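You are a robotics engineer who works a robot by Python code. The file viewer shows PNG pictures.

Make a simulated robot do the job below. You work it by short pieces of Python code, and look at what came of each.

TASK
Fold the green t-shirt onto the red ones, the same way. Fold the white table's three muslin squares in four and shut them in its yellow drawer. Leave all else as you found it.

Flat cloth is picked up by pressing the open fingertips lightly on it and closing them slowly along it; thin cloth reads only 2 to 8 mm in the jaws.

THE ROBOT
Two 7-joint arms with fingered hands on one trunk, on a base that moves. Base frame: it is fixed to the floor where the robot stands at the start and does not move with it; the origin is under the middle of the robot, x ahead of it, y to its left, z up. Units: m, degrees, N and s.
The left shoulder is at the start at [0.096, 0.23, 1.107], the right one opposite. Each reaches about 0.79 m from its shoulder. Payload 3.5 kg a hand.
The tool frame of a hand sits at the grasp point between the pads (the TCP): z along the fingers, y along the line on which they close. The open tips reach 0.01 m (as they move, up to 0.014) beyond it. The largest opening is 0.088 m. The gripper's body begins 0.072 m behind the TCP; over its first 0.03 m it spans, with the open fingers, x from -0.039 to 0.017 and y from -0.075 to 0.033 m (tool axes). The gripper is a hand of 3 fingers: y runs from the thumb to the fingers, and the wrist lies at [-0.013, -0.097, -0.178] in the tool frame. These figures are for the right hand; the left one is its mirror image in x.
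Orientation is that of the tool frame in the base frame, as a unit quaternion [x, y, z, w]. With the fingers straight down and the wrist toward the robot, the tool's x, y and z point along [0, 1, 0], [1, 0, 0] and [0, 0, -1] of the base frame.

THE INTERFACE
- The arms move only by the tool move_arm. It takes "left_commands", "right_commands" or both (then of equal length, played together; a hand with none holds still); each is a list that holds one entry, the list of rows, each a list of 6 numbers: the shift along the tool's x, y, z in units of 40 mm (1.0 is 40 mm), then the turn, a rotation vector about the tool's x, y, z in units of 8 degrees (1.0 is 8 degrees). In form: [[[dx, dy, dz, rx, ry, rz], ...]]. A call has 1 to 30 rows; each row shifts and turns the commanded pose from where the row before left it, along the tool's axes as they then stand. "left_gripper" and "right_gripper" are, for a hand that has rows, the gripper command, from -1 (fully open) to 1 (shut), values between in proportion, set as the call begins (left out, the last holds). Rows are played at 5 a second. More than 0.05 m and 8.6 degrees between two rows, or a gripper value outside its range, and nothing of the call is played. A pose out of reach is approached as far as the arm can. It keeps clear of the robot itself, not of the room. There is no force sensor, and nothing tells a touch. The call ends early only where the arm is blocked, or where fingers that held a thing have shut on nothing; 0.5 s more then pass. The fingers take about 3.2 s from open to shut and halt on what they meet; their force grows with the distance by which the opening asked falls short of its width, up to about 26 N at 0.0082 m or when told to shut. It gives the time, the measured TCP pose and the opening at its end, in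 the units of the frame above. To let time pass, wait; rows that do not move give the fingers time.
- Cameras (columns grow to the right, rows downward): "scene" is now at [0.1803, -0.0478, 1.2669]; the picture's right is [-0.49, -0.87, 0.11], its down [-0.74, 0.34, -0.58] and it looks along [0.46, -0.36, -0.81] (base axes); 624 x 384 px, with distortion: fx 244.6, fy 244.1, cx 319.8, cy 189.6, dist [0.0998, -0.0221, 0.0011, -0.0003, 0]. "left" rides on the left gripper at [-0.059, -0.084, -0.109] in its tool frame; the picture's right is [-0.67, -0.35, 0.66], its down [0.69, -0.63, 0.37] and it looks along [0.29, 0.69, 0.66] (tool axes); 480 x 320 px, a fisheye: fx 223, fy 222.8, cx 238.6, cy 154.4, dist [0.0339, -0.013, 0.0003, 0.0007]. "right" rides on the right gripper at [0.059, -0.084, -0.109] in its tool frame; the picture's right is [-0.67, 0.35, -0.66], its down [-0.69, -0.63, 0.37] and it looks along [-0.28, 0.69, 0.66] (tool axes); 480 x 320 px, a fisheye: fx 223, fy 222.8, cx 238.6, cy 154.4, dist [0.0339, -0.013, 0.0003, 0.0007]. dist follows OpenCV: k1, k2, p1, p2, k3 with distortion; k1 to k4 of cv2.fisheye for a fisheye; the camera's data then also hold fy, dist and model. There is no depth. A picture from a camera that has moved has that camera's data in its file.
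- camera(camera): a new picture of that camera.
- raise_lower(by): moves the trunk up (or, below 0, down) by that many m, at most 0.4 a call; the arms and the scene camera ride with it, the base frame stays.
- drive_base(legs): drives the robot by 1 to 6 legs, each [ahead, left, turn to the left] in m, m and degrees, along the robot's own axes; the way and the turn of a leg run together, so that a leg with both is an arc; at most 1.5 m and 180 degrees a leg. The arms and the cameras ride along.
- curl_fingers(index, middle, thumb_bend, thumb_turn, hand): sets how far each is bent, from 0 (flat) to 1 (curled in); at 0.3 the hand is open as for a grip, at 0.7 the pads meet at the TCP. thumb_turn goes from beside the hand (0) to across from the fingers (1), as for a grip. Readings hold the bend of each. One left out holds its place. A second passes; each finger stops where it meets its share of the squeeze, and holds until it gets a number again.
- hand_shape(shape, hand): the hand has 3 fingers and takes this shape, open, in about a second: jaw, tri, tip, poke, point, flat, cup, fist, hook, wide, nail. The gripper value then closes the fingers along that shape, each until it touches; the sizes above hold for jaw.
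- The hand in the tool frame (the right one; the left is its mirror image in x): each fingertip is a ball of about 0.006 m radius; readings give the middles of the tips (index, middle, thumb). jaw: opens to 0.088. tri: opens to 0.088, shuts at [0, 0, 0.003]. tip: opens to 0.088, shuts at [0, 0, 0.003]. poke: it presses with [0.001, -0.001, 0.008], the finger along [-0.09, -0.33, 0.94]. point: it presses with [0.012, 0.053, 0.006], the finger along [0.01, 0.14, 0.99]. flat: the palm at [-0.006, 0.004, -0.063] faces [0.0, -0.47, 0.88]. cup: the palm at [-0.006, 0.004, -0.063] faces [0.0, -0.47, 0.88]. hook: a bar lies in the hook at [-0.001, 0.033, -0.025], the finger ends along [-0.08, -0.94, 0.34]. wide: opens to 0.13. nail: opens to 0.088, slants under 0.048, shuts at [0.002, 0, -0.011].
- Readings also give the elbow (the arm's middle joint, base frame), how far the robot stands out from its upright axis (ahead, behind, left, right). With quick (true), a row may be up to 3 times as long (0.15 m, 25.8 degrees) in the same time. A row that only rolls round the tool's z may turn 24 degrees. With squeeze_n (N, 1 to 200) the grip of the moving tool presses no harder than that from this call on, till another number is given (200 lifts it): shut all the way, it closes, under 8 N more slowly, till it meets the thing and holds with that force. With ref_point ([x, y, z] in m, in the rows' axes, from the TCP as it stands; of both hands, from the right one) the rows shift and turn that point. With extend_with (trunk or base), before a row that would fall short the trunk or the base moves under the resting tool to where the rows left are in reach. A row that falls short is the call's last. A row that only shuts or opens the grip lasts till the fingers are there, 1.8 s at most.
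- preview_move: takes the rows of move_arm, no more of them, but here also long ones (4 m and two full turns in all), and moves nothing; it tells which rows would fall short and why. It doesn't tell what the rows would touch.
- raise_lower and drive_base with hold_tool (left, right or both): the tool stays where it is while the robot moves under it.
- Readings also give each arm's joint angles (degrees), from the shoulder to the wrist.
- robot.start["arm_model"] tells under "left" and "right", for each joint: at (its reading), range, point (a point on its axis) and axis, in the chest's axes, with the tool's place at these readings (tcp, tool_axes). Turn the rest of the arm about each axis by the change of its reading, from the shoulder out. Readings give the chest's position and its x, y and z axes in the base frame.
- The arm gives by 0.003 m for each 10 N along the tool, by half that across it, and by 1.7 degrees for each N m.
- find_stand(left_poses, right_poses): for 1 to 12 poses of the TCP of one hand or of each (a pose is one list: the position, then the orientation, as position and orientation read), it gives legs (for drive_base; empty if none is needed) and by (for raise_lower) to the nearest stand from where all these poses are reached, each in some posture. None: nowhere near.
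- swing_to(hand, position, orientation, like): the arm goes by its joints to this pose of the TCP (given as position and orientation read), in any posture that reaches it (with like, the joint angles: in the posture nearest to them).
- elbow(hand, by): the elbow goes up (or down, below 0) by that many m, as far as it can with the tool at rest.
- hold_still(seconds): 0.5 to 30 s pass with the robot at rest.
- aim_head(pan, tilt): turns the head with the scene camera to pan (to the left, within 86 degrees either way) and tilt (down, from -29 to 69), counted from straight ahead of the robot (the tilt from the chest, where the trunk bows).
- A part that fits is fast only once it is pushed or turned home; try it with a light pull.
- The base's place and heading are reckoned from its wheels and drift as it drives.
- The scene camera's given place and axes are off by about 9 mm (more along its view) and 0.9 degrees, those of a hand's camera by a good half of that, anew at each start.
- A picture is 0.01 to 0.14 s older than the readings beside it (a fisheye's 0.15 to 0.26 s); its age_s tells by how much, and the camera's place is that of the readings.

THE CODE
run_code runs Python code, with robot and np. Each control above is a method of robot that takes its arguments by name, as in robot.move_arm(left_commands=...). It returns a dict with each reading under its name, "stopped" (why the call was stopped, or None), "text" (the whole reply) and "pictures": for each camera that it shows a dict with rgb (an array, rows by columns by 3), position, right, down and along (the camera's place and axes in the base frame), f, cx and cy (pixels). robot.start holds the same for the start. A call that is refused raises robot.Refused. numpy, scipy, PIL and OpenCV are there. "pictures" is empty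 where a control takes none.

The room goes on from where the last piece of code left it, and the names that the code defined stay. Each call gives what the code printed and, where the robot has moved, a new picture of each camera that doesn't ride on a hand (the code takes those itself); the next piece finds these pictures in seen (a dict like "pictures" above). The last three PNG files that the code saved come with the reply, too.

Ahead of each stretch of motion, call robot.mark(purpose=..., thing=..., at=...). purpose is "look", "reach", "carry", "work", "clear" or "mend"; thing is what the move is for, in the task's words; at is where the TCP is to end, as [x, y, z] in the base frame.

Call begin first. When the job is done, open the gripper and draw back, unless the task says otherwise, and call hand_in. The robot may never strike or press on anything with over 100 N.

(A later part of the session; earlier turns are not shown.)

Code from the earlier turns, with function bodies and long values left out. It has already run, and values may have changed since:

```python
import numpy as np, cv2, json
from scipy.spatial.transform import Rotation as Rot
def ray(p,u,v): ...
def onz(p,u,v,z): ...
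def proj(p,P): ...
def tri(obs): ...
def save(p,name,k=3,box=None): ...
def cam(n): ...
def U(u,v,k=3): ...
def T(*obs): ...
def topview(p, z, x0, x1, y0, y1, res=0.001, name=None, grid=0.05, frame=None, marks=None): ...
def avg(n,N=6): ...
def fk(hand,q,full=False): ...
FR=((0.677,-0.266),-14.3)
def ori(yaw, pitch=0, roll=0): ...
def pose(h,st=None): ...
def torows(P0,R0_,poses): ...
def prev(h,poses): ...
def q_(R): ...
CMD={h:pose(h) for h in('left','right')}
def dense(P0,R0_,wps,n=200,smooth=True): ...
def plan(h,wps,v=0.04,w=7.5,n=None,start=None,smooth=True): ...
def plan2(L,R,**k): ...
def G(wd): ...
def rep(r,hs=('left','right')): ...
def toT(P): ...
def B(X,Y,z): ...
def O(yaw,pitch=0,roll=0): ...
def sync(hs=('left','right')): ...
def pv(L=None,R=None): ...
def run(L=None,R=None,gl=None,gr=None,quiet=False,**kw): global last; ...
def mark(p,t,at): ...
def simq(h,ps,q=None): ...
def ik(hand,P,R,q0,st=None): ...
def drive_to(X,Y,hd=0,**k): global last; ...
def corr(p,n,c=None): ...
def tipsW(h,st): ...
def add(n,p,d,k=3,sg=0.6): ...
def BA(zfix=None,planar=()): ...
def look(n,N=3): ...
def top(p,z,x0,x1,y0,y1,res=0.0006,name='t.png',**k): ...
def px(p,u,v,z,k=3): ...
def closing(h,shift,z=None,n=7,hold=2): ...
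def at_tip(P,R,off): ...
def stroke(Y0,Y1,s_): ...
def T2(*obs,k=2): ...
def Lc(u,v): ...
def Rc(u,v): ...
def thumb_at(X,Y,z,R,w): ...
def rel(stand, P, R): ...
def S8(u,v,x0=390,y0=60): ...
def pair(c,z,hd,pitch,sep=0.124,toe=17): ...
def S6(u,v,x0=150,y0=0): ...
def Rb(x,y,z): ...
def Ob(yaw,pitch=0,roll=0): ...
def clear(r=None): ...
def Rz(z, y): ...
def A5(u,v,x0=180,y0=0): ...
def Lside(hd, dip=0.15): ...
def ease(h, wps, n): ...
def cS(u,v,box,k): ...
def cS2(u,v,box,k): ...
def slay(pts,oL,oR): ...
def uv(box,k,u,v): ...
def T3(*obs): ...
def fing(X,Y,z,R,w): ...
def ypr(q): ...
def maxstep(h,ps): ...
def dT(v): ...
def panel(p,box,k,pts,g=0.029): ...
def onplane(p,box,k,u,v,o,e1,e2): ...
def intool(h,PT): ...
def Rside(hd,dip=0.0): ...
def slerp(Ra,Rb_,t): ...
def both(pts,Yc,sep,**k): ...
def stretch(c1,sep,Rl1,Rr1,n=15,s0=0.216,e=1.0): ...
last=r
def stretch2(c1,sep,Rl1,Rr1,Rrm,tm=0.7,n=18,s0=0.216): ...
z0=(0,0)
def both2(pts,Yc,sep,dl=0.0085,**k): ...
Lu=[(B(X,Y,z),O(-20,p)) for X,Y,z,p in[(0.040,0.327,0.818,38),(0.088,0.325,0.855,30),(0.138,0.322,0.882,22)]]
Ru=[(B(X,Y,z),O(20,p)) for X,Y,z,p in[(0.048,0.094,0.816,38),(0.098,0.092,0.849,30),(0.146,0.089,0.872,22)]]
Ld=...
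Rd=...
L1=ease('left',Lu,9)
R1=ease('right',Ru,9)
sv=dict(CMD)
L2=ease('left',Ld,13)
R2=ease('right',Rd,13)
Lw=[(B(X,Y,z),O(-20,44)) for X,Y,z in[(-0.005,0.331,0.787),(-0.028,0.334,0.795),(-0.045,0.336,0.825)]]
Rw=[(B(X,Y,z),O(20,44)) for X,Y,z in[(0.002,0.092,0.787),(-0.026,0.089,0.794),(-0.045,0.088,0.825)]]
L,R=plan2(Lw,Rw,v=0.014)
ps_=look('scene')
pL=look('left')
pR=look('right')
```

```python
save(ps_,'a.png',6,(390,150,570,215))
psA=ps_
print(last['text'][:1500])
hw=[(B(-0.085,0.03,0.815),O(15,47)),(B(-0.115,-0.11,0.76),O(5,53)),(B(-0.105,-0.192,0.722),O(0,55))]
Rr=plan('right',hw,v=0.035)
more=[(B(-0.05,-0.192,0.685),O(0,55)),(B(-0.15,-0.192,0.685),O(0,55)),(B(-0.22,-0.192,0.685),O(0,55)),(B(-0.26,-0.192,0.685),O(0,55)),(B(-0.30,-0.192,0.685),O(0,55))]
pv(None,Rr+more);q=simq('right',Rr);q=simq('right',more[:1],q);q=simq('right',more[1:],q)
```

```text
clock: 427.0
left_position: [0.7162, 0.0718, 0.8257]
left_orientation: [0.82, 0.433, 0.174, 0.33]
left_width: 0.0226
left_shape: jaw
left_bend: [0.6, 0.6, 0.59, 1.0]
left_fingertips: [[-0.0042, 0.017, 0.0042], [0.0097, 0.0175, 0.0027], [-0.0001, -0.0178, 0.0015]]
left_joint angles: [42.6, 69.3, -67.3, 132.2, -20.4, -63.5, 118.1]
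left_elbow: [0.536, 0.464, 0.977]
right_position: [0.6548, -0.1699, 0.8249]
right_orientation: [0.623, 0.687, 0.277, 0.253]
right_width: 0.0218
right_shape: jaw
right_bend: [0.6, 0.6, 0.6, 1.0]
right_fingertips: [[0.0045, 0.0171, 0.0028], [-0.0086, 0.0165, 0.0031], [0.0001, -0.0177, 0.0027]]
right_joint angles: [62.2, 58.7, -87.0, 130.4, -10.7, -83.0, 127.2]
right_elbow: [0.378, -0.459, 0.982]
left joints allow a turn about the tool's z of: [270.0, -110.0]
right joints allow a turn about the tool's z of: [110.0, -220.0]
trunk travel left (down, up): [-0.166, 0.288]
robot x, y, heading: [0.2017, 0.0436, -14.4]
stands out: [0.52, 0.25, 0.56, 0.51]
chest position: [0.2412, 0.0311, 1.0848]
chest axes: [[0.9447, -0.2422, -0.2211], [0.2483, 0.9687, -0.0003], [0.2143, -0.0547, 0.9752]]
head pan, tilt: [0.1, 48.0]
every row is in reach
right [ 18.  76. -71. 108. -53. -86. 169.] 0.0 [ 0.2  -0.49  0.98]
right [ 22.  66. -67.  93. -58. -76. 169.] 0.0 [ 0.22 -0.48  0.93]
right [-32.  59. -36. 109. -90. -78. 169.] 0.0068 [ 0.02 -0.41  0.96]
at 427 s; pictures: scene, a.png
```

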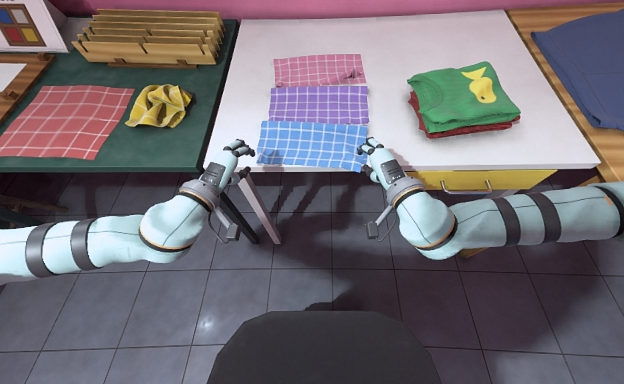

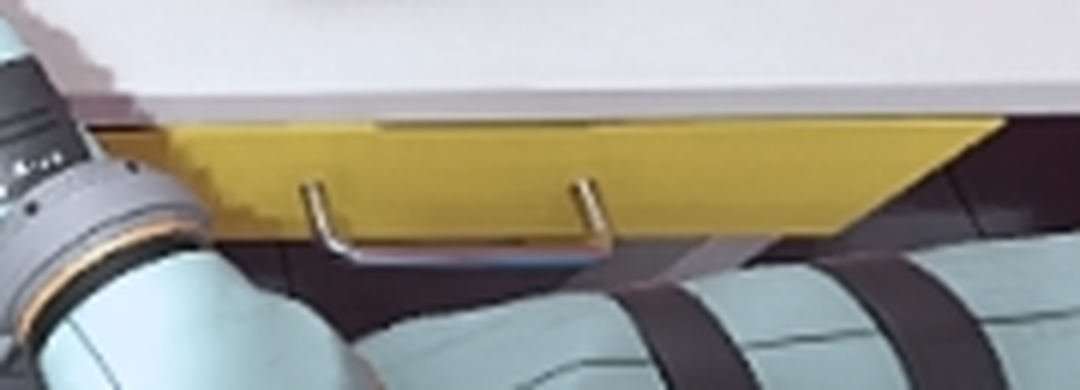

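```python
hw=[(B(-0.085,0.03,0.815),O(15,45)),(B(-0.112,-0.11,0.765),O(5,47)),(B(-0.100,-0.192,0.725),O(0,48))]
Rr=ease('right',hw,14);print(maxstep('right',Rr))
more=[(B(X,-0.192,0.685),O(0,48)) for X in(-0.05,-0.15,-0.22,-0.26,-0.30)]
if pv(None,Rr+more):
    mark('reach','yellow drawer handle',Rr[-1][0])
    run(None,Rr,gr=G(0.034));clear()
    ps_=look('scene');pR=look('right');pL=look('left')
    save(pR,'r.png',2);save(pL,'l.png',2)
```

```text
(np.float64(0.034237160040863496), np.float64(2.2996015072555744))
every row is in reach
right tbl [-0.0995 -0.1919  0.7245] err mm [ 0.5 -0.  -0.5] deg 0.4 w 0.0326 q [36, 82, -90, 114, -41, -88, 170]
left elbow [-0.316  0.673  0.976] wrist [-0.225  0.415  0.889]
right elbow [-0.368 -0.344  1.016] wrist [-0.298 -0.205  0.774]
at 431 s; pictures: scene, r.png, l.png
```

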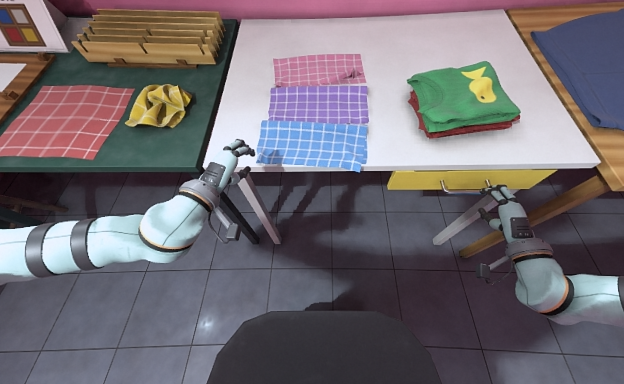

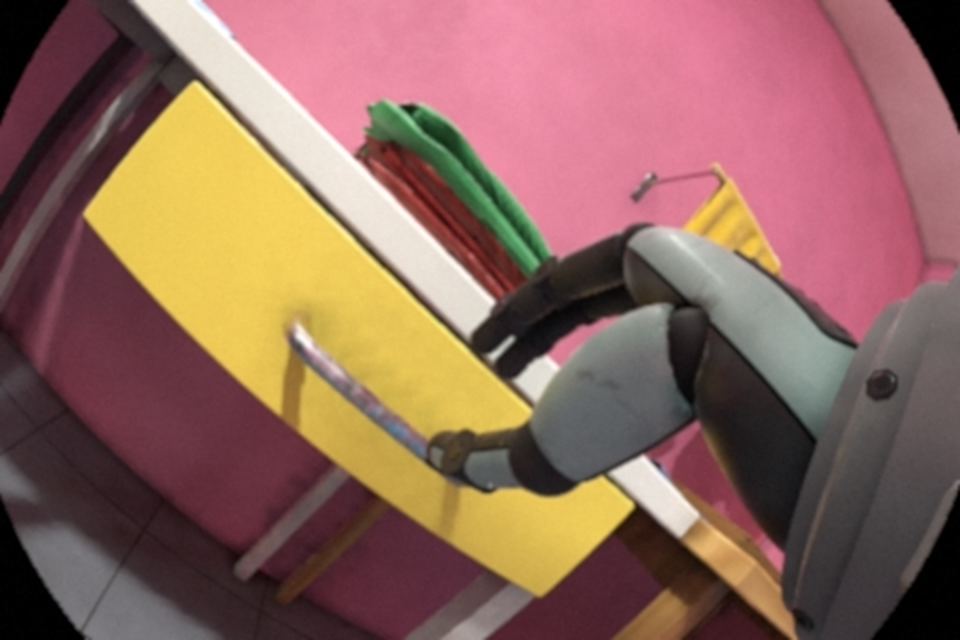

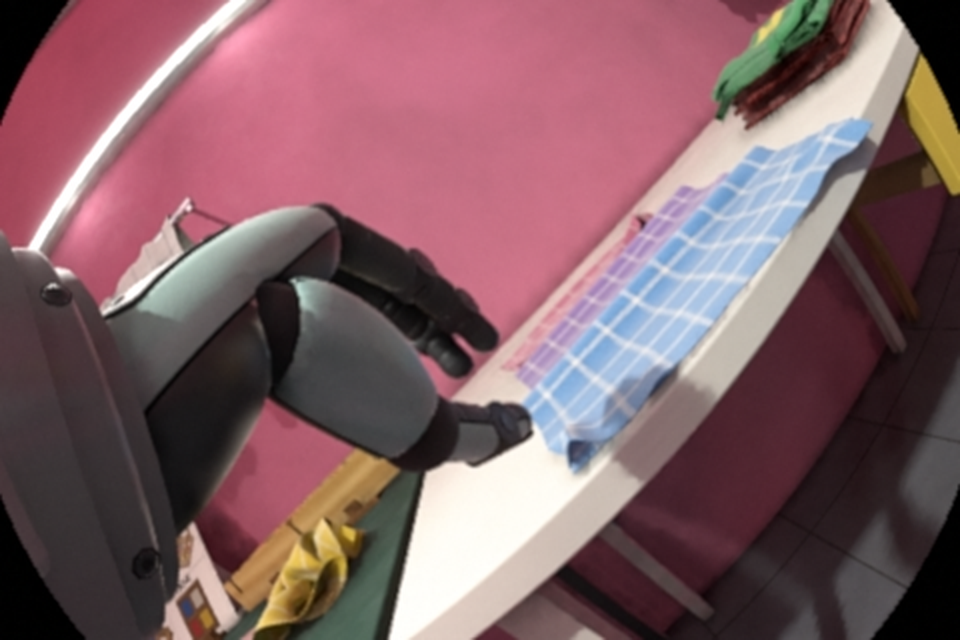

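```python
bx=(390,150,570,215)
print('front TR',T3((psA,bx,6,1007,118),(pR,z0,2,636,505)))
print('front BR',T3((psA,bx,6,838,233),(pR,z0,2,541,598)))
print('front BL',T3((ps_,z0,2,776,378),(pR,z0,2,83,214)))
print('post L',T3((psA,bx,6,312,187),(pR,z0,2,296,322)))
print('bend L',T3((psA,bx,6,338,250),(pR,z0,2,296,335)))
print('bend R',T3((psA,bx,6,604,246),(pR,z0,2,458,478)))
# bar as the meet of two view planes
def plane(p,a,b):
    o,d1=ray(p,*a);_,d2=ray(p,*b);n=np.cross(d1,d2);return n/np.linalg.norm(n),o
n1,o1=plane(psA,uv(bx,6,370,253),uv(bx,6,580,252));n2,o2=plane(pR,uv(z0,2,320,361),uv(z0,2,415,441))
for Y in(-0.15,-0.19,-0.23):
    ey=B(0,1,0)-B(0,0,0)
    print(toT(np.linalg.solve(np.array([n1,n2,ey]),[n1@o1,n2@o2,ey@B(0,Y,0)])).round(4))
save(pR,'a.png',6,(130,145,250,255));save(ps_,'b.png',6,(380,155,560,225))
```

```text
front TR (array([-0.0178, -0.3756,  0.7331]), array([0., 0.]))
front BR (array([-0.016 , -0.3805,  0.6374]), array([0.0011, 0.0011]))
front BL (array([-0.0158, -0.0057,  0.6389]), array([0.0021, 0.0021]))
post L (array([-0.0166, -0.1346,  0.6829]), array([0.0024, 0.0024]))
bend L (array([-0.0495, -0.1373,  0.6858]), array([0.0013, 0.0013]))
bend R (array([-0.0465, -0.2435,  0.6835]), array([0.0034, 0.0034]))
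[-0.0495 -0.15    0.6838]
[-0.0499 -0.19    0.6843]
[-0.0503 -0.23    0.6847]
at 431 s; pictures: a.png, b.png
```

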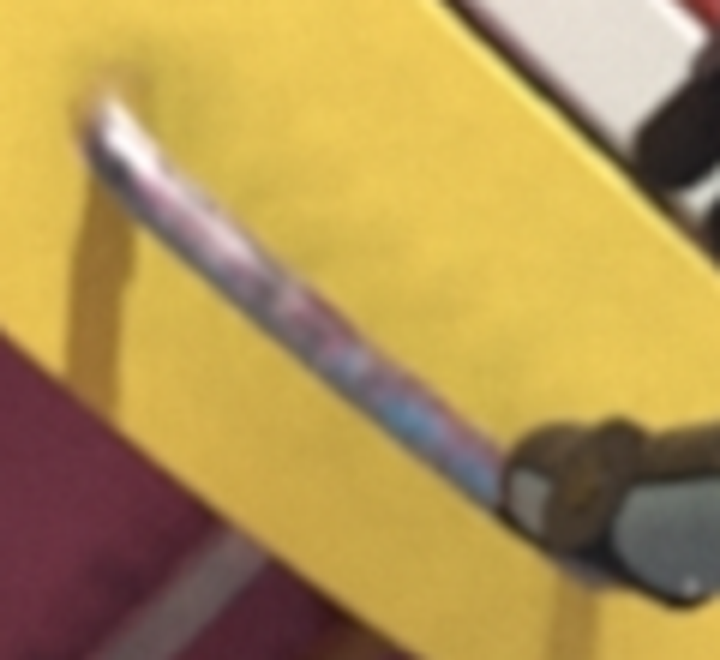

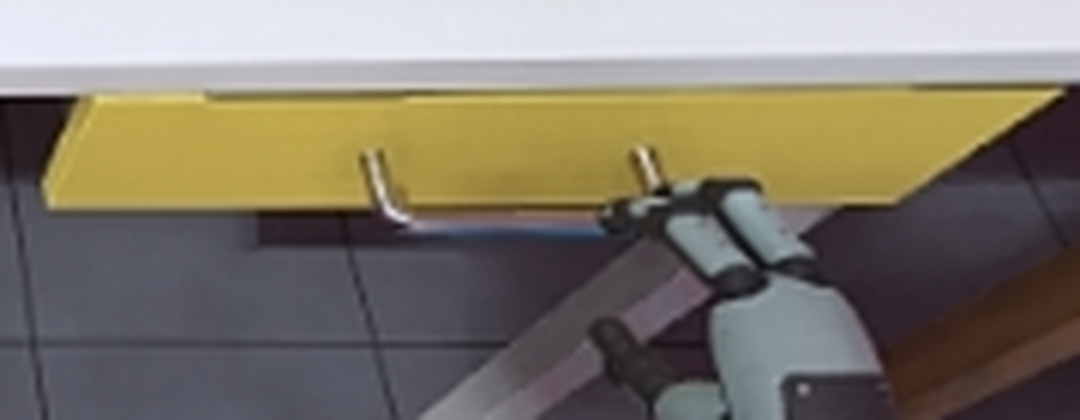

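```python
Rh=O(0,48);Ph=B(-0.050,-0.191,0.6843)+Rh[:,2]*0.003
Rr=ease('right',[(Ph,Rh)],6)
mark('reach','yellow drawer handle',Ph)
run(None,Rr,quiet=True)
run(None,[CMD['right']],gr=1.0)
print(last['right_fingertips'])
pR=look('right');save(pR,'r.png',2)
```

```text
right tbl [-0.0457 -0.1908  0.6794] err mm [ 2.1 -0.3 -2.9] deg 0.4 w 0.0004 q [35, 71, -83, 98, -44, -78, 168]
[[0.0058, 0.0003, 0.0022], [-0.0096, -0.0011, 0.001], [0.0002, -0.0034, 0.0011]]
at 434 s; pictures: scene, r.png
```

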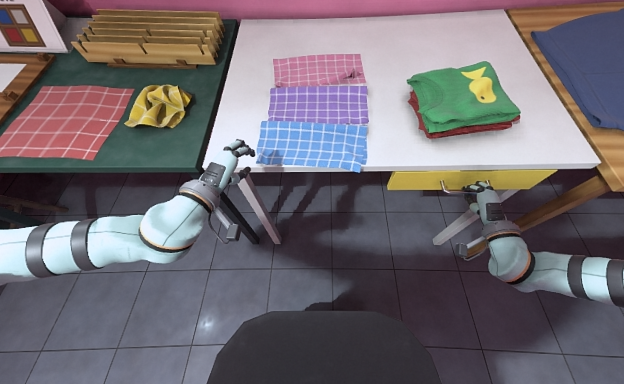

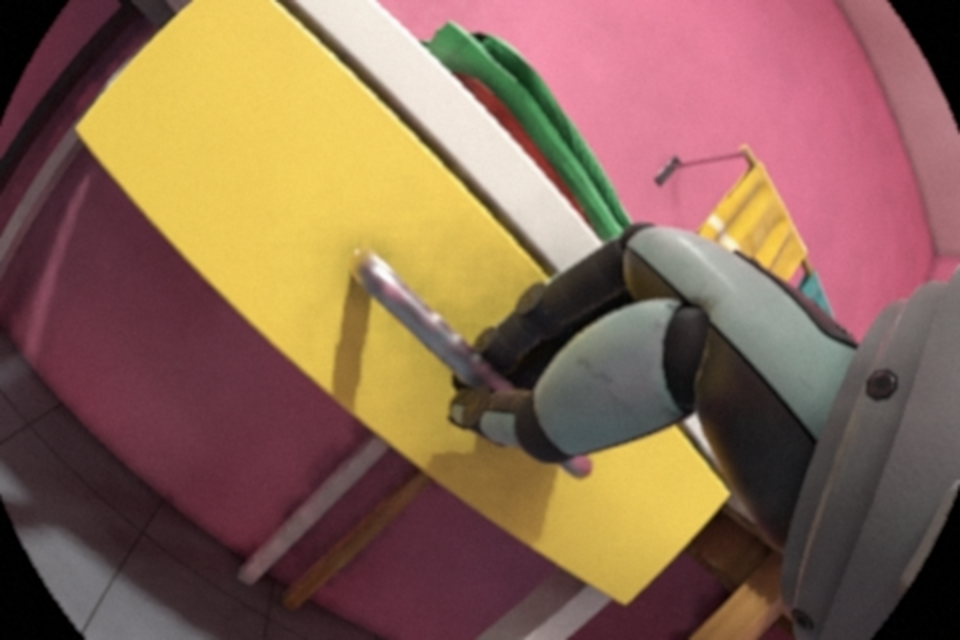

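```python
P0h=B(-0.0465,-0.191,0.6790)
Rr=ease('right',[(B(-0.055,-0.191,0.679),Rh),(B(-0.15,-0.1907,0.679),Rh),(B(-0.2465,-0.1904,0.679),Rh)],16)
print(maxstep('right',Rr))
if pv(None,Rr):
    mark('work','yellow drawer',Rr[-1][0])
    run(None,Rr);clear()
    ps_=look('scene');save(ps_,'s.png',2);pR=look('right');save(pR,'r.png',2)
```

```text
(np.float64(0.01995311050081797), np.float64(1.1244775535936003e-14))
every row is in reach
right tbl [-0.2444 -0.1893  0.6777] err mm [ 2.3  0.5 -1.3] deg 0.3 w 0.0 q [-1, 75, -71, 111, -60, -94, 172]
left elbow [-0.317  0.674  0.977] wrist [-0.225  0.416  0.889]
right elbow [-0.478 -0.342  0.974] wrist [-0.443 -0.2    0.726]
at 437 s; pictures: scene, s.png, r.png
```

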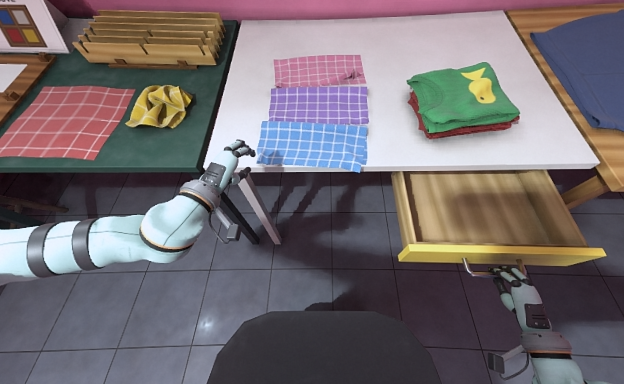

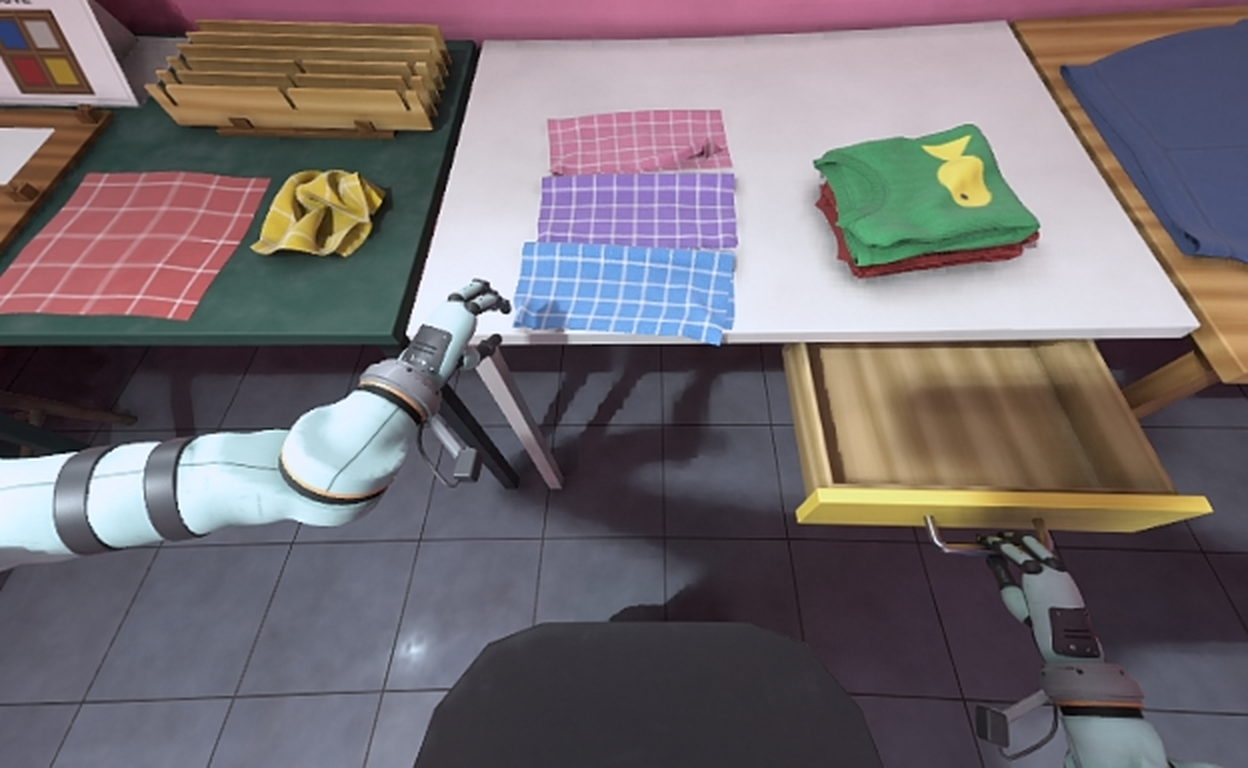

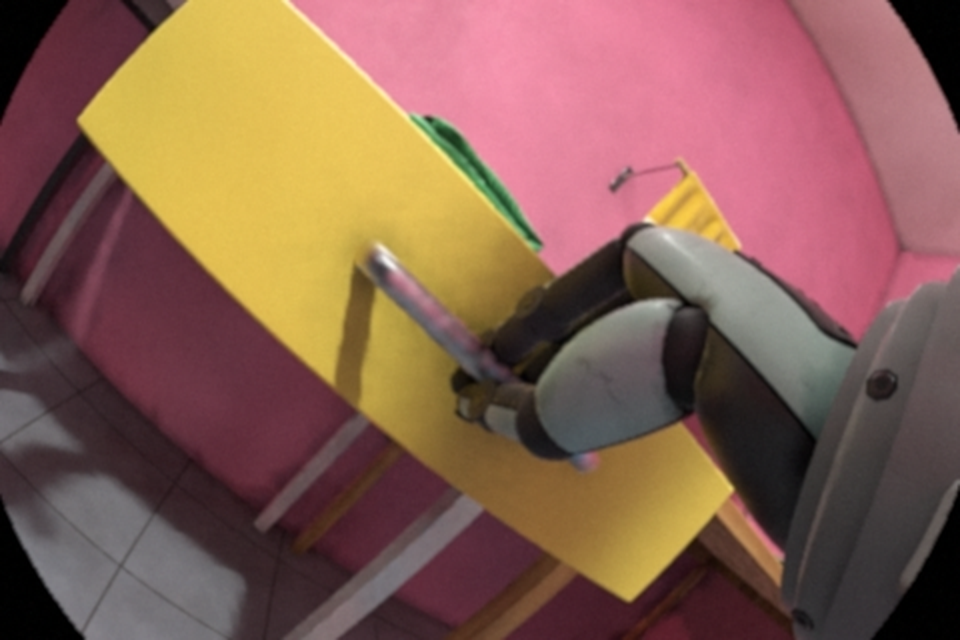

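```python
save(ps_,'a.png',5,(380,160,615,275))
bx=(380,160,615,275)
def onY(p,u,v,Y):
    o,d=ray(p,u,v);o=toT(o);d=dT(d) if False else toT(ray(p,u,v)[0]+d)-o
    return (o+d*(Y-o[1])/d[1]).round(4)
def onX(p,u,v,X):
    o,d=ray(p,u,v);oT=toT(o);d=toT(o+d)-oT
    return (oT+d*(X-oT[0])/d[0]).round(4)
def onZ(p,u,v,Z):
    o,d=ray(p,u,v);oT=toT(o);d=toT(o+d)-oT
    return (oT+d*(Z-oT[2])/d[2]).round(4)
print(toT(ps_['position']))
for u,v in[(818,488),(817,503),(1205,496),(1213,511)]: print(px(ps_,u,v,0.733,2))
```

```text
[-0.356644    0.17798621  1.2594411 ]
[-0.2013 -0.005   0.733 ]
[-0.2173 -0.0009  0.733 ]
[-0.2046 -0.3749  0.733 ]
[-0.2193 -0.3741  0.733 ]
at 437 s; pictures: a.png
```

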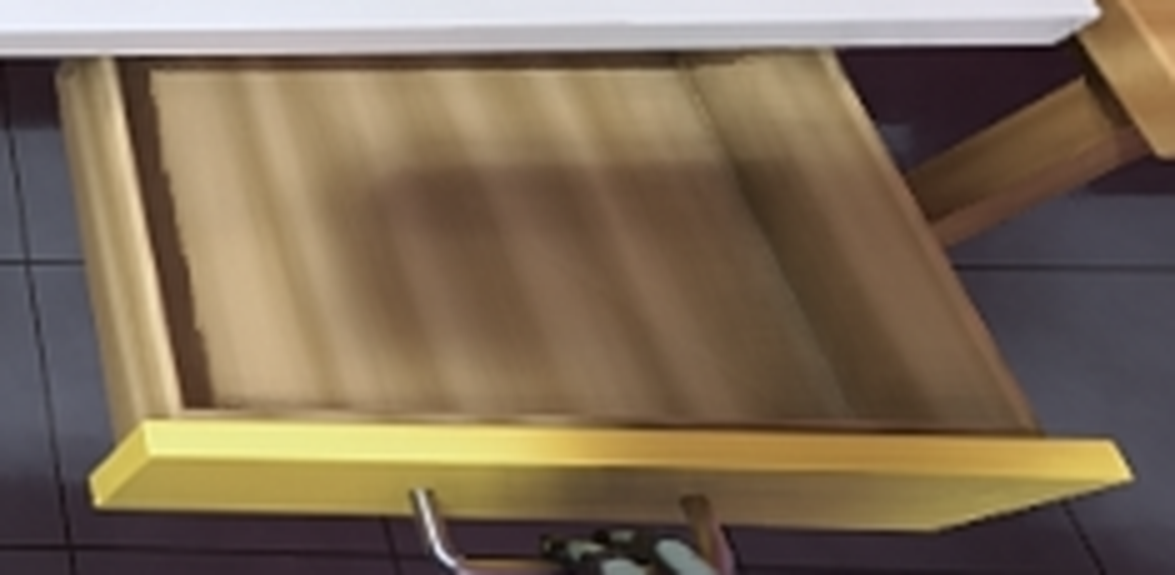

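```python
for zt in(0.71,0.715,0.72,0.725):
    a=onZ(ps_,*uv(bx,5,178,405),zt);b=onZ(ps_,*uv(bx,5,1040,428),zt);c=onZ(ps_,*uv(bx,5,110,62),zt);d=onZ(ps_,*uv(bx,5,833,52),zt)
    e=onZ(ps_,*uv(bx,5,1022,428),zt);f=onZ(ps_,*uv(bx,5,600,419),zt)
    print(zt,'L inner',a[:2],c[:2],'R outer',b[:2],d[:2],'R inner',e[:2],'front inner',f[:2])
for Y in(-0.345,-0.35,-0.355): print('floor/right wall',onY(ps_,*uv(bx,5,858,418),Y),onY(ps_,*uv(bx,5,677,62),Y))
print('left outer bottom',onY(ps_,*uv(bx,5,115,440),-0.017),onY(ps_,*uv(bx,5,58,75),-0.017))
```

```text
0.71 L inner [-0.187  -0.0283] [-0.0027 -0.0292] R outer [-0.1927 -0.3742] [-0.004 -0.376] R inner [-0.1928 -0.3674] front inner [-0.1914 -0.2041]
0.715 L inner [-0.1885 -0.0264] [-0.0059 -0.0273] R outer [-0.1942 -0.3692] [-0.0072 -0.3709] R inner [-0.1943 -0.3624] front inner [-0.1929 -0.2006]
0.72 L inner [-0.1901 -0.0246] [-0.0092 -0.0254] R outer [-0.1957 -0.3641] [-0.0104 -0.3659] R inner [-0.1958 -0.3574] front inner [-0.1944 -0.1971]
0.725 L inner [-0.1916 -0.0227] [-0.0124 -0.0235] R outer [-0.1972 -0.3591] [-0.0136 -0.3608] R inner [-0.1973 -0.3525] front inner [-0.1959 -0.1937]
floor/right wall [-0.1761 -0.345   0.6663] [ 0.0217 -0.345   0.6626]
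floor/right wall [-0.1744 -0.35    0.6606] [ 0.0253 -0.35    0.6569]
floor/right wall [-0.1727 -0.355   0.6549] [ 0.029  -0.355   0.6512]
left outer bottom [-0.1862 -0.017   0.65  ] [ 0.0199 -0.017   0.6621]
at 437 s; pictures: none, as the robot has not moved
```

```python
Rr=ease('right',[(B(-0.2865,-0.190,0.6785),Rh)],6)
if pv(None,Rr):
    mark('work','yellow drawer',Rr[-1][0])
    run(None,Rr);clear()
    ps_=look('scene');save(ps_,'s.png',2)
    for u,v in[(818,488)]: pass
```

```text
every row is in reach
right tbl [-0.2846 -0.1894  0.6775] err mm [ 2.   0.1 -1. ] deg 0.3 w 0.0 q [-14, 72, -60, 110, -69, -92, 172]
left elbow [-0.317  0.673  0.977] wrist [-0.225  0.415  0.889]
right elbow [-0.525 -0.337  0.976] wrist [-0.484 -0.201  0.726]
at 439 s; pictures: scene, s.png
```

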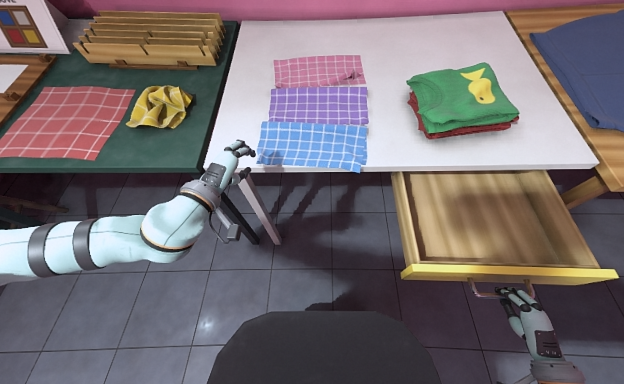

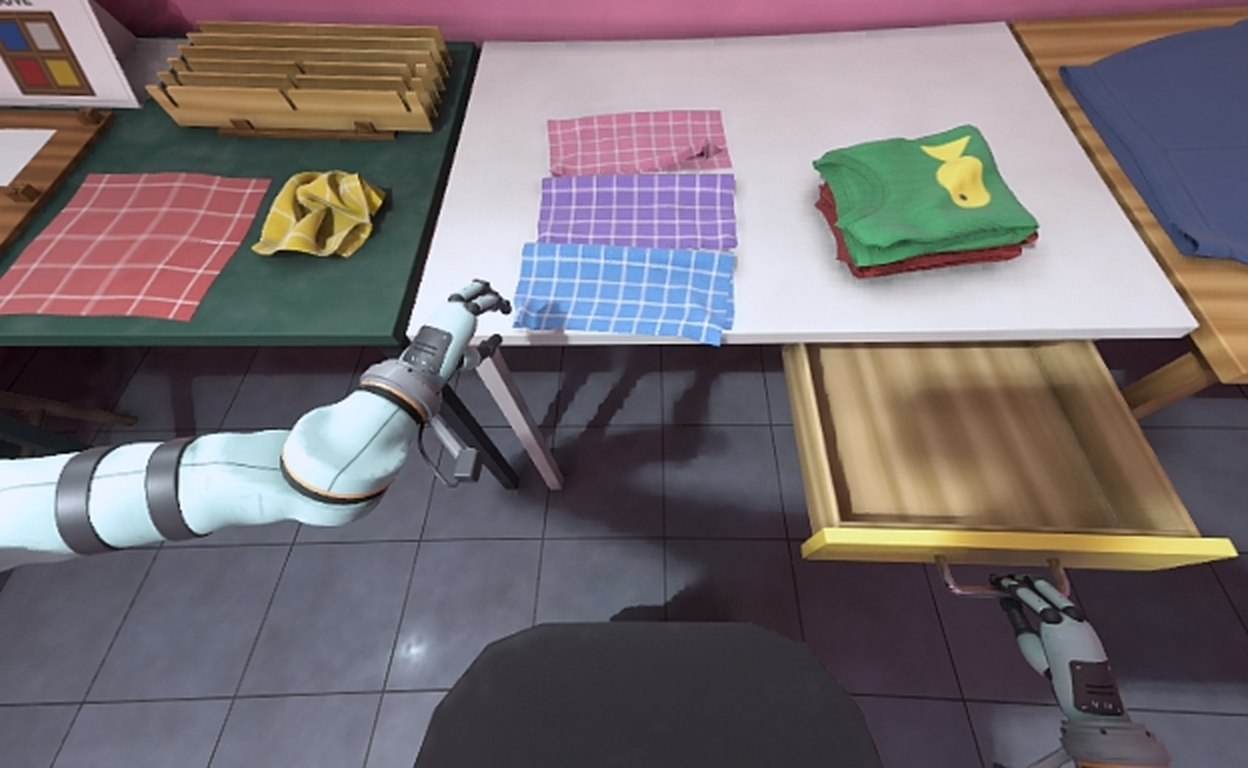

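```python
x,y,h=last['robot x, y, heading'];S=toT([x,y,0]);print(S)
for z in(0.2,0.3,0.4):
    print(z,[(px(ps_,u,v,z,2)-S)[:2].round(3).tolist() for u,v in[(540,622),(745,622),(480,650),(810,650),(420,755),(880,755)]])
def PQ(P,R): return [float(a) for a in P]+[float(a) for a in Rot.from_matrix(R).as_quat()]
def fs(Lp,Rp):
    r=robot.find_stand(left_poses=[PQ(*p) for p in Lp],right_poses=[PQ(*p) for p in Rp]);print(r['text'][:300].replace('\n',' | '))
RL,RR=O(-90),O(90)
print('blue Lfar');fs([(B(0.097,0.201,0.768),RL),(B(0.097,0.201,0.95),RL)],[(B(0.01,0.208,0.768),RR),(B(0.01,0.208,0.95),RR)])
print('blue Rfar');fs([(B(0.01,0.208,0.768),RL),(B(0.01,0.208,0.95),RL)],[(B(0.097,0.201,0.768),RR),(B(0.097,0.201,0.95),RR)])
print('drawer Lfar');fs([(B(-0.085,Y,z),RL) for Y,z in[(-0.02,0.85),(-0.18,0.665),(-0.27,0.665)]],[(B(-0.172,Y,z),RR) for Y,z in[(-0.02,0.85),(-0.18,0.665),(-0.27,0.665)]])
print('drawer Rfar');fs([(B(-0.172,Y,z),RL) for Y,z in[(-0.02,0.85),(-0.18,0.665),(-0.27,0.665)]],[(B(-0.085,Y,z),RR) for Y,z in[(-0.02,0.85),(-0.18,0.665),(-0.27,0.665)]])
print('purple Lfar');fs([(B(0.238,0.186,0.768),RL),(B(0.238,0.186,0.95),RL)],[(B(0.148,0.186,0.768),RR),(B(0.148,0.186,0.95),RR)])
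print('pink Lfar');fs([(B(0.385,0.186,0.768),RL),(B(0.385,0.186,0.95),RL)],[(B(0.295,0.186,0.768),RR),(B(0.295,0.186,0.95),RR)])
```

```text
[-0.53704407  0.18260864  0.        ]
0.2 [[0.24, 0.203], [0.238, -0.187], [0.197, 0.309], [0.195, -0.3], [0.052, 0.382], [0.051, -0.384]]
0.3 [[0.234, 0.183], [0.232, -0.17], [0.196, 0.279], [0.193, -0.272], [0.064, 0.345], [0.063, -0.349]]
0.4 [[0.228, 0.164], [0.227, -0.153], [0.194, 0.25], [0.192, -0.244], [0.076, 0.309], [0.075, -0.313]]
blue Lfar
legs: [[0.075, -0.075, 0.0]] | by: -0.1
blue Rfar
legs: [[0.15, 0.075, 0.0]] | by: 0.0
drawer Lfar
legs: [[0.075, -0.15, 0.0], [0.0, 0.0, -15.0]] | by: -0.1
drawer Rfar
legs: [[0.0, -0.225, 0.0]] | by: -0.1
purple Lfar
legs: [[0.3, 0.075, 0.0]] | by: 0.0
pink Lfar
legs: None | by: None
at 439 s; pictures: scene
```

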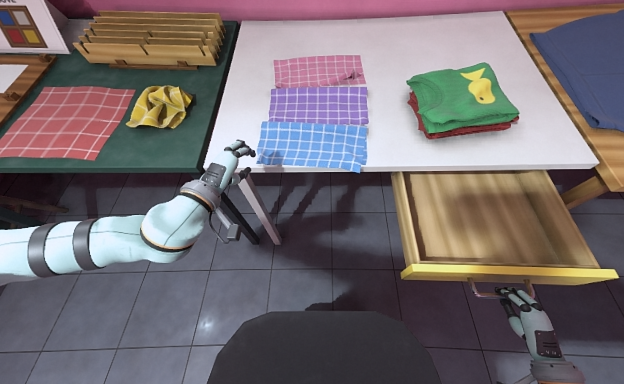

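```python
def Rm(h,tilt=0,yaw=0,pitch=0):
    # mid-line pinch pose: closing along table Y (turned by yaw), fingers leaning forward by tilt
    s=1 if h=='right' else -1
    R=O(90*s+yaw,pitch);ax=O(yaw+90)[:,1]   # horizontal axis to the left
    return Rot.from_rotvec(-ax*np.radians(tilt)).as_matrix()@R
for h in('left','right'): print(h,(toT(Rm(h,10)[:,2])-toT([0,0,0])).round(2),(toT(Rm(h,10)[:,1])-toT([0,0,0])).round(2))
def fake(X,Y,hd=0):
    x,y,h=last['robot x, y, heading'];a=np.radians(FR[1]+hd-h);Rz_=Rot.from_rotvec([0,0,a]).as_matrix()
    cp=Rz_@(np.array(last['chest position'])-[x,y,0])+B(X,Y,0)
    return {'chest position':cp,'chest axes':(Rz_@np.array(last['chest axes']).T).T}
seed={'left':np.array([80,50,-70,70,60,-30,0.]),'right':np.array([80,50,-70,70,60,-30,0.])}
for tilt in(0,5,10):
    for h,P in(('left',B(0.010,0.208,0.768)),('right',B(0.097,0.201,0.768))):
        q,e,a,el=ik(h,P,Rm(h,tilt,-4),seed[h]);print(tilt,h,q.round(0),round(e,4),round(a,1),toT(el).round(2))
for tilt in(0,8,12,16):
    for h,P in(('left',B(0.295,0.186,0.768)),('right',B(0.382,0.183,0.768))):
        q,e,a,el=ik(h,P,Rm(h,tilt,0),seed[h],fake(-0.265,0.23));print('pink',tilt,h,q.round(0),round(e,4),round(a,1),toT(el).round(2))
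```

```text
left [ 0.17  0.   -0.98] [ 0. -1.  0.]
right [ 0.17  0.   -0.98] [ 0.  1. -0.]
0 left [ 74.  36. -63.  75. 118. -70. -33.] 0.0 0.0 [-0.17  0.51  0.98]
0 right [ 82.  12. -45.  30. 110. -78. -44.] 0.0 0.0 [-0.16 -0.01  0.99]
5 left [ 73.  39. -65.  80. 112. -63. -33.] 0.0 0.0 [-0.17  0.52  0.99]
5 right [ 79.  17. -52.  43. 109. -70. -41.] 0.0 0.0 [-0.16 -0.04  0.98]
10 left [ 74.  41. -68.  85. 106. -56. -33.] 0.0 0.0 [-0.18  0.53  0.99]
10 right [ 78.  21. -57.  51. 105. -63. -39.] 0.0 0.0 [-0.16 -0.07  0.98]
pink 0 left [ 77.  25. -63.  64. 112. -67. -27.] 0.0 0.0 [0.11 0.49 0.98]
pink 0 right [ 82.  15. -39.  24. 114. -87. -53.] 0.0 0.0 [0.12 0.01 1.  ]
pink 8 left [ 78.  29. -68.  73. 103. -57. -25.] 0.0 0.0 [0.11 0.51 0.99]
pink 8 right [ 76.  25. -50.  46. 113. -74. -50.] 0.0 0.0 [ 0.11 -0.04  0.98]
pink 12 left [ 79.  31. -71.  77.  98. -52. -23.] 0.0 0.0 [0.12 0.52 0.99]
pink 12 right [ 75.  28. -53.  53. 110. -68. -49.] 0.0 0.0 [ 0.11 -0.06  0.98]
pink 16 left [ 80.  32. -75.  81.  91. -47. -20.] 0.0 0.0 [0.12 0.53 1.  ]
pink 16 right [ 74.  30. -56.  59. 107. -62. -49.] 0.0 0.0 [ 0.11 -0.07  0.98]
at 439 s; pictures: none, as the robot has not moved
```

```python
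RLp,RRp=Rm('left',4,-4),Rm('right',4,-4)
Pw=CMD['right'][0]-Rh[:,2]*0.04
Rw=[(Pw,Rh),(B(-0.30,-0.165,0.79),O(10,40)),(B(-0.16,-0.05,0.87),O(42,20)),(B(0.03,0.06,0.875),O(72,6)),(B(0.094,0.15,0.845),RRp),(B(0.097,0.201,0.812),RRp)]
Rr=plan('right',Rw,v=0.036,w=7)
n=len(Rr)
Lw=[(B(-0.04,0.33,0.84),O(-40,30)),(B(-0.012,0.30,0.85),O(-72,10)),(B(0.008,0.255,0.84),RLp),(B(0.010,0.208,0.812),RLp)]
Ll=plan('left',Lw,n=n)
print(n,maxstep('left',Ll),maxstep('right',Rr))
dn=lambda h,P,R:[(P,R)]
print(pv(Ll+[(B(0.010,0.208,0.768),RLp),(B(0.010,0.208,0.93),RLp),(B(-0.172,0.15,0.93),Rm('left'))],Rr+[(B(0.097,0.201,0.768),RRp),(B(0.097,0.201,0.93),RRp),(B(-0.085,0.15,0.93),Rm('right'))]))
simq('left',Ll);simq('right',Rr)
for a,b in list(zip(Ll,Rr))[-8:]: print(toT(a[0]).round(3),toT(b[0]).round(3))
```

```text
21 (np.float64(0.024476047792584676), np.float64(4.587920071750006)) (np.float64(0.0351267585715278), np.float64(6.829956023692773))
right hand would fall short: row 6, 7, 8, 9, 10, 11, 12, 13, 14, 15, 16, 17, 18, 19, 20, 21, 22, 23, 24 (row 6: joint 1, 4, 7 at its end (1 is at the shoulder); short by 0.024 m and 4.0 degrees; another posture of the arm reaches the last pose; with extend_with the robot looks for a place from which the rows are in reach)
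False
left [ 116.   37. -127.   82.  -12.   33.   81.] 0.0 [0.65 0.21 1.17]
right [-63. 144.  64. 110. -43.  10. 116.] 0.21 [ 0.36 -0.44  1.19]
[-0.01   0.297  0.85 ] [-0.027  0.023  0.874]
[-0.007  0.291  0.849] [0.004 0.041 0.875]
[-0.003  0.284  0.848] [0.032 0.061 0.875]
[0.001 0.275 0.846] [0.056 0.086 0.871]
[0.005 0.265 0.843] [0.077 0.113 0.861]
[0.009 0.25  0.838] [0.092 0.142 0.849]
[0.01  0.229 0.825] [0.098 0.172 0.832]
[0.01  0.208 0.812] [0.097 0.201 0.812]
at 439 s; pictures: scene
```

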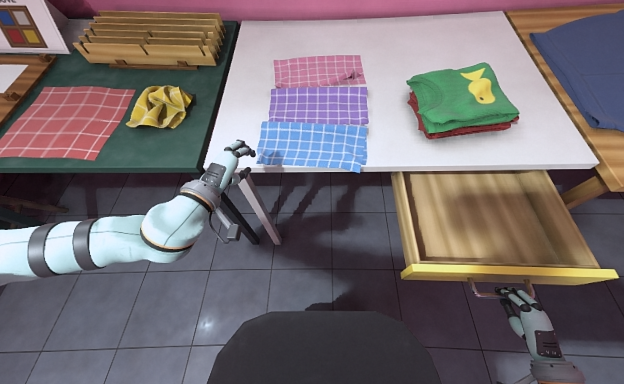

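```python
Pw=CMD['right'][0]-Rh[:,2]*0.032
opts={
'a':[(Pw,Rh),(B(-0.302,-0.19,0.752),O(12,48)),(B(-0.255,-0.18,0.787),O(24,46)),(B(-0.14,-0.10,0.83),O(42,32)),(B(0.01,0.04,0.865),O(70,10)),(B(0.09,0.15,0.845),RRp),(B(0.097,0.201,0.812),RRp)],
'b':[(Pw,Rh),(B(-0.302,-0.195,0.752),O(18,48)),(B(-0.255,-0.19,0.787),O(35,46)),(B(-0.14,-0.10,0.83),O(60,34)),(B(0.01,0.04,0.865),O(80,12)),(B(0.09,0.15,0.845),RRp),(B(0.097,0.201,0.812),RRp)],
'c':[(Pw,Rh),(B(-0.302,-0.19,0.752),O(0,45)),(B(-0.25,-0.185,0.787),O(5,40)),(B(-0.14,-0.12,0.83),O(25,22)),(B(0.01,0.04,0.865),O(62,5)),(B(0.09,0.15,0.845),RRp),(B(0.097,0.201,0.812),RRp)]}
for k,Rw in opts.items():
    Rr=plan('right',Rw,v=0.036,w=7);n=len(Rr);Ll=plan('left',Lw,n=n)
    print(k,n,pv(Ll+[(B(0.010,0.208,0.768),RLp),(B(0.010,0.208,0.93),RLp),(B(-0.172,0.15,0.93),Rm('left'))],Rr+[(B(0.097,0.201,0.768),RRp),(B(0.097,0.201,0.93),RRp),(B(-0.085,0.15,0.93),Rm('right'))]))
    q=np.array(last['right_joint angles'])
    for i,(p,r) in enumerate(Rr):
        q,e,a,el=ik('right',p,r,q)
        if i%3==2: print('  ',q.round(0),round(e,4),round(a,1),toT(el).round(2))
```

```text
right hand would fall short: row 2, 3, 4, 5, 6, 7, 8, 9, 10, 11, 12 (row 2: joint 7 at its end (1 is at the shoulder); short by 0.008 m and 2.0 degrees; another posture of the arm reaches the last pose; with extend_with the robot looks for a place from which the rows are in reach)
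a 20 False
   [-46.  80. -25. 125. -90. -69. 169.] 0.0075 4.1 [-0.57 -0.34  1.07]
   [-46.  93.  -3. 131. -90. -45. 169.] 0.0067 3.7 [-0.5  -0.36  1.11]
   [  8. 102. -36. 131. -89. -17. 169.] 0.0026 1.5 [-0.42 -0.36  1.12]
   [ 54.  86. -57. 119. -79.  23. 143.] 0.0 0.0 [-0.33 -0.34  1.08]
   [ 77.  63. -66.  95. -84.  51. 130.] 0.0 0.0 [-0.21 -0.26  1.06]
   [ 89.  38. -73.  64. -85.  64. 110.] 0.0 0.0 [-0.15 -0.13  1.06]
right hand would fall short: row 2, 3, 4, 5, 6, 7, 8, 9, 10, 11, 12, 13, 14, 15, 16, 17, 18, 19, 20, 21, 22, 23, 24 (row 2: joint 7 at its end (1 is at the shoulder); short by 0.008 m and 3.0 degrees; another posture of the arm reaches the last pose; with extend_with the robot looks for a place from which the rows are in reach)
b 22 False
   [-42.  78. -30. 122. -90. -72. 169.] 0.0094 5.2 [-0.57 -0.34  1.05]
   [-42.  97. -22. 127. -89. -64. 169.] 0.0219 11.8 [-0.49 -0.36  1.12]
   [  93.  106. -144.  132.  -94.  -46.  169.] 0.0221 11.6 [-0.4  -0.35  1.16]
   [ 111.   93. -141.  129.  -91.  -23.  169.] 0.0197 11.7 [-0.33 -0.32  1.17]
   [ 80.  78. -82. 104. -47.  37. 101.] 0.0 0.0 [-0.26 -0.3   1.1 ]
   [ 95.  56. -90.  81. -57.  48. 106.] 0.0 0.0 [-0.18 -0.21  1.11]
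   [ 99.  32. -94.  55. -61.  55. 103.] 0.0 0.0 [-0.14 -0.09  1.09]
every row is in reach
c 20 True
   [-48.  77. -22. 130. -77. -69. 161.] 0.0 0.0 [-0.58 -0.34  1.06]
   [-52. 103.   1. 139. -52. -55. 153.] 0.0 0.0 [-0.46 -0.35  1.14]
   [-47. 121.  21. 132. -34. -27. 141.] 0.0 0.0 [-0.37 -0.32  1.19]
   [-57. 139.  45. 114. -42.  -1. 143.] 0.0 0.0 [-0.29 -0.27  1.2 ]
   [-63. 144.  61. 104. -45.  17. 130.] 0.058 7.8 [-0.26 -0.25  1.19]
   [-63. 144.  65. 106. -41.  16. 112.] 0.1518 18.9 [-0.26 -0.25  1.19]
at 439 s; pictures: scene
```

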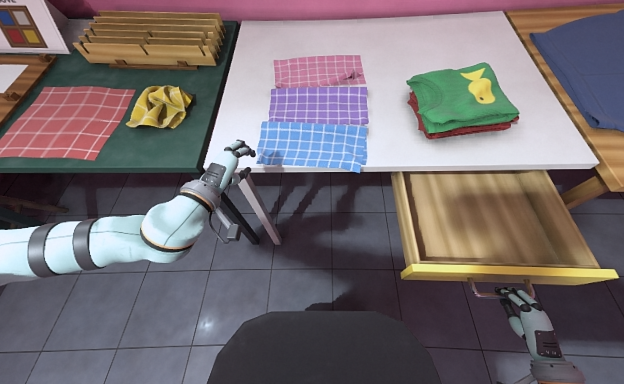

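```python
Rr=plan('right',opts['c'],v=0.036,w=7);n=len(Rr);Ll=plan('left',Lw,n=n)
mark('clear','yellow drawer handle',Pw)
run(None,[CMD['right']],gr=G(0.034),quiet=True)
mark('reach','blue muslin square',Rr[-1][0])
run(Ll,Rr,gl=G(0.034));clear()
ps_=look('scene');pL=look('left');pR=look('right')
save(ps_,'s.png',2)
top(pL,0.765,-0.05,0.17,0.03,0.38,res=0.0004,name='a.png');top(pR,0.765,-0.05,0.17,0.03,0.38,res=0.0004,name='b.png')
```

```text
left tbl [0.0092 0.2086 0.8128] err mm [-0.7  0.8  0.8] deg 0.4 w 0.0333 q [120, 36, -131, 85, -4, 31, 76]
right tbl [0.0972 0.2011 0.8122] err mm [0.3 0.1 0.2] deg 0.2 w 0.0344 q [88, 25, -69, 51, 124, -66, -36]
left elbow [-0.145  0.451  1.184] wrist [0.014 0.306 0.994]
right elbow [-0.138 -0.066  1.028] wrist [0.089 0.106 0.992]
at 446 s; pictures: scene, s.png, a.png, b.png
```

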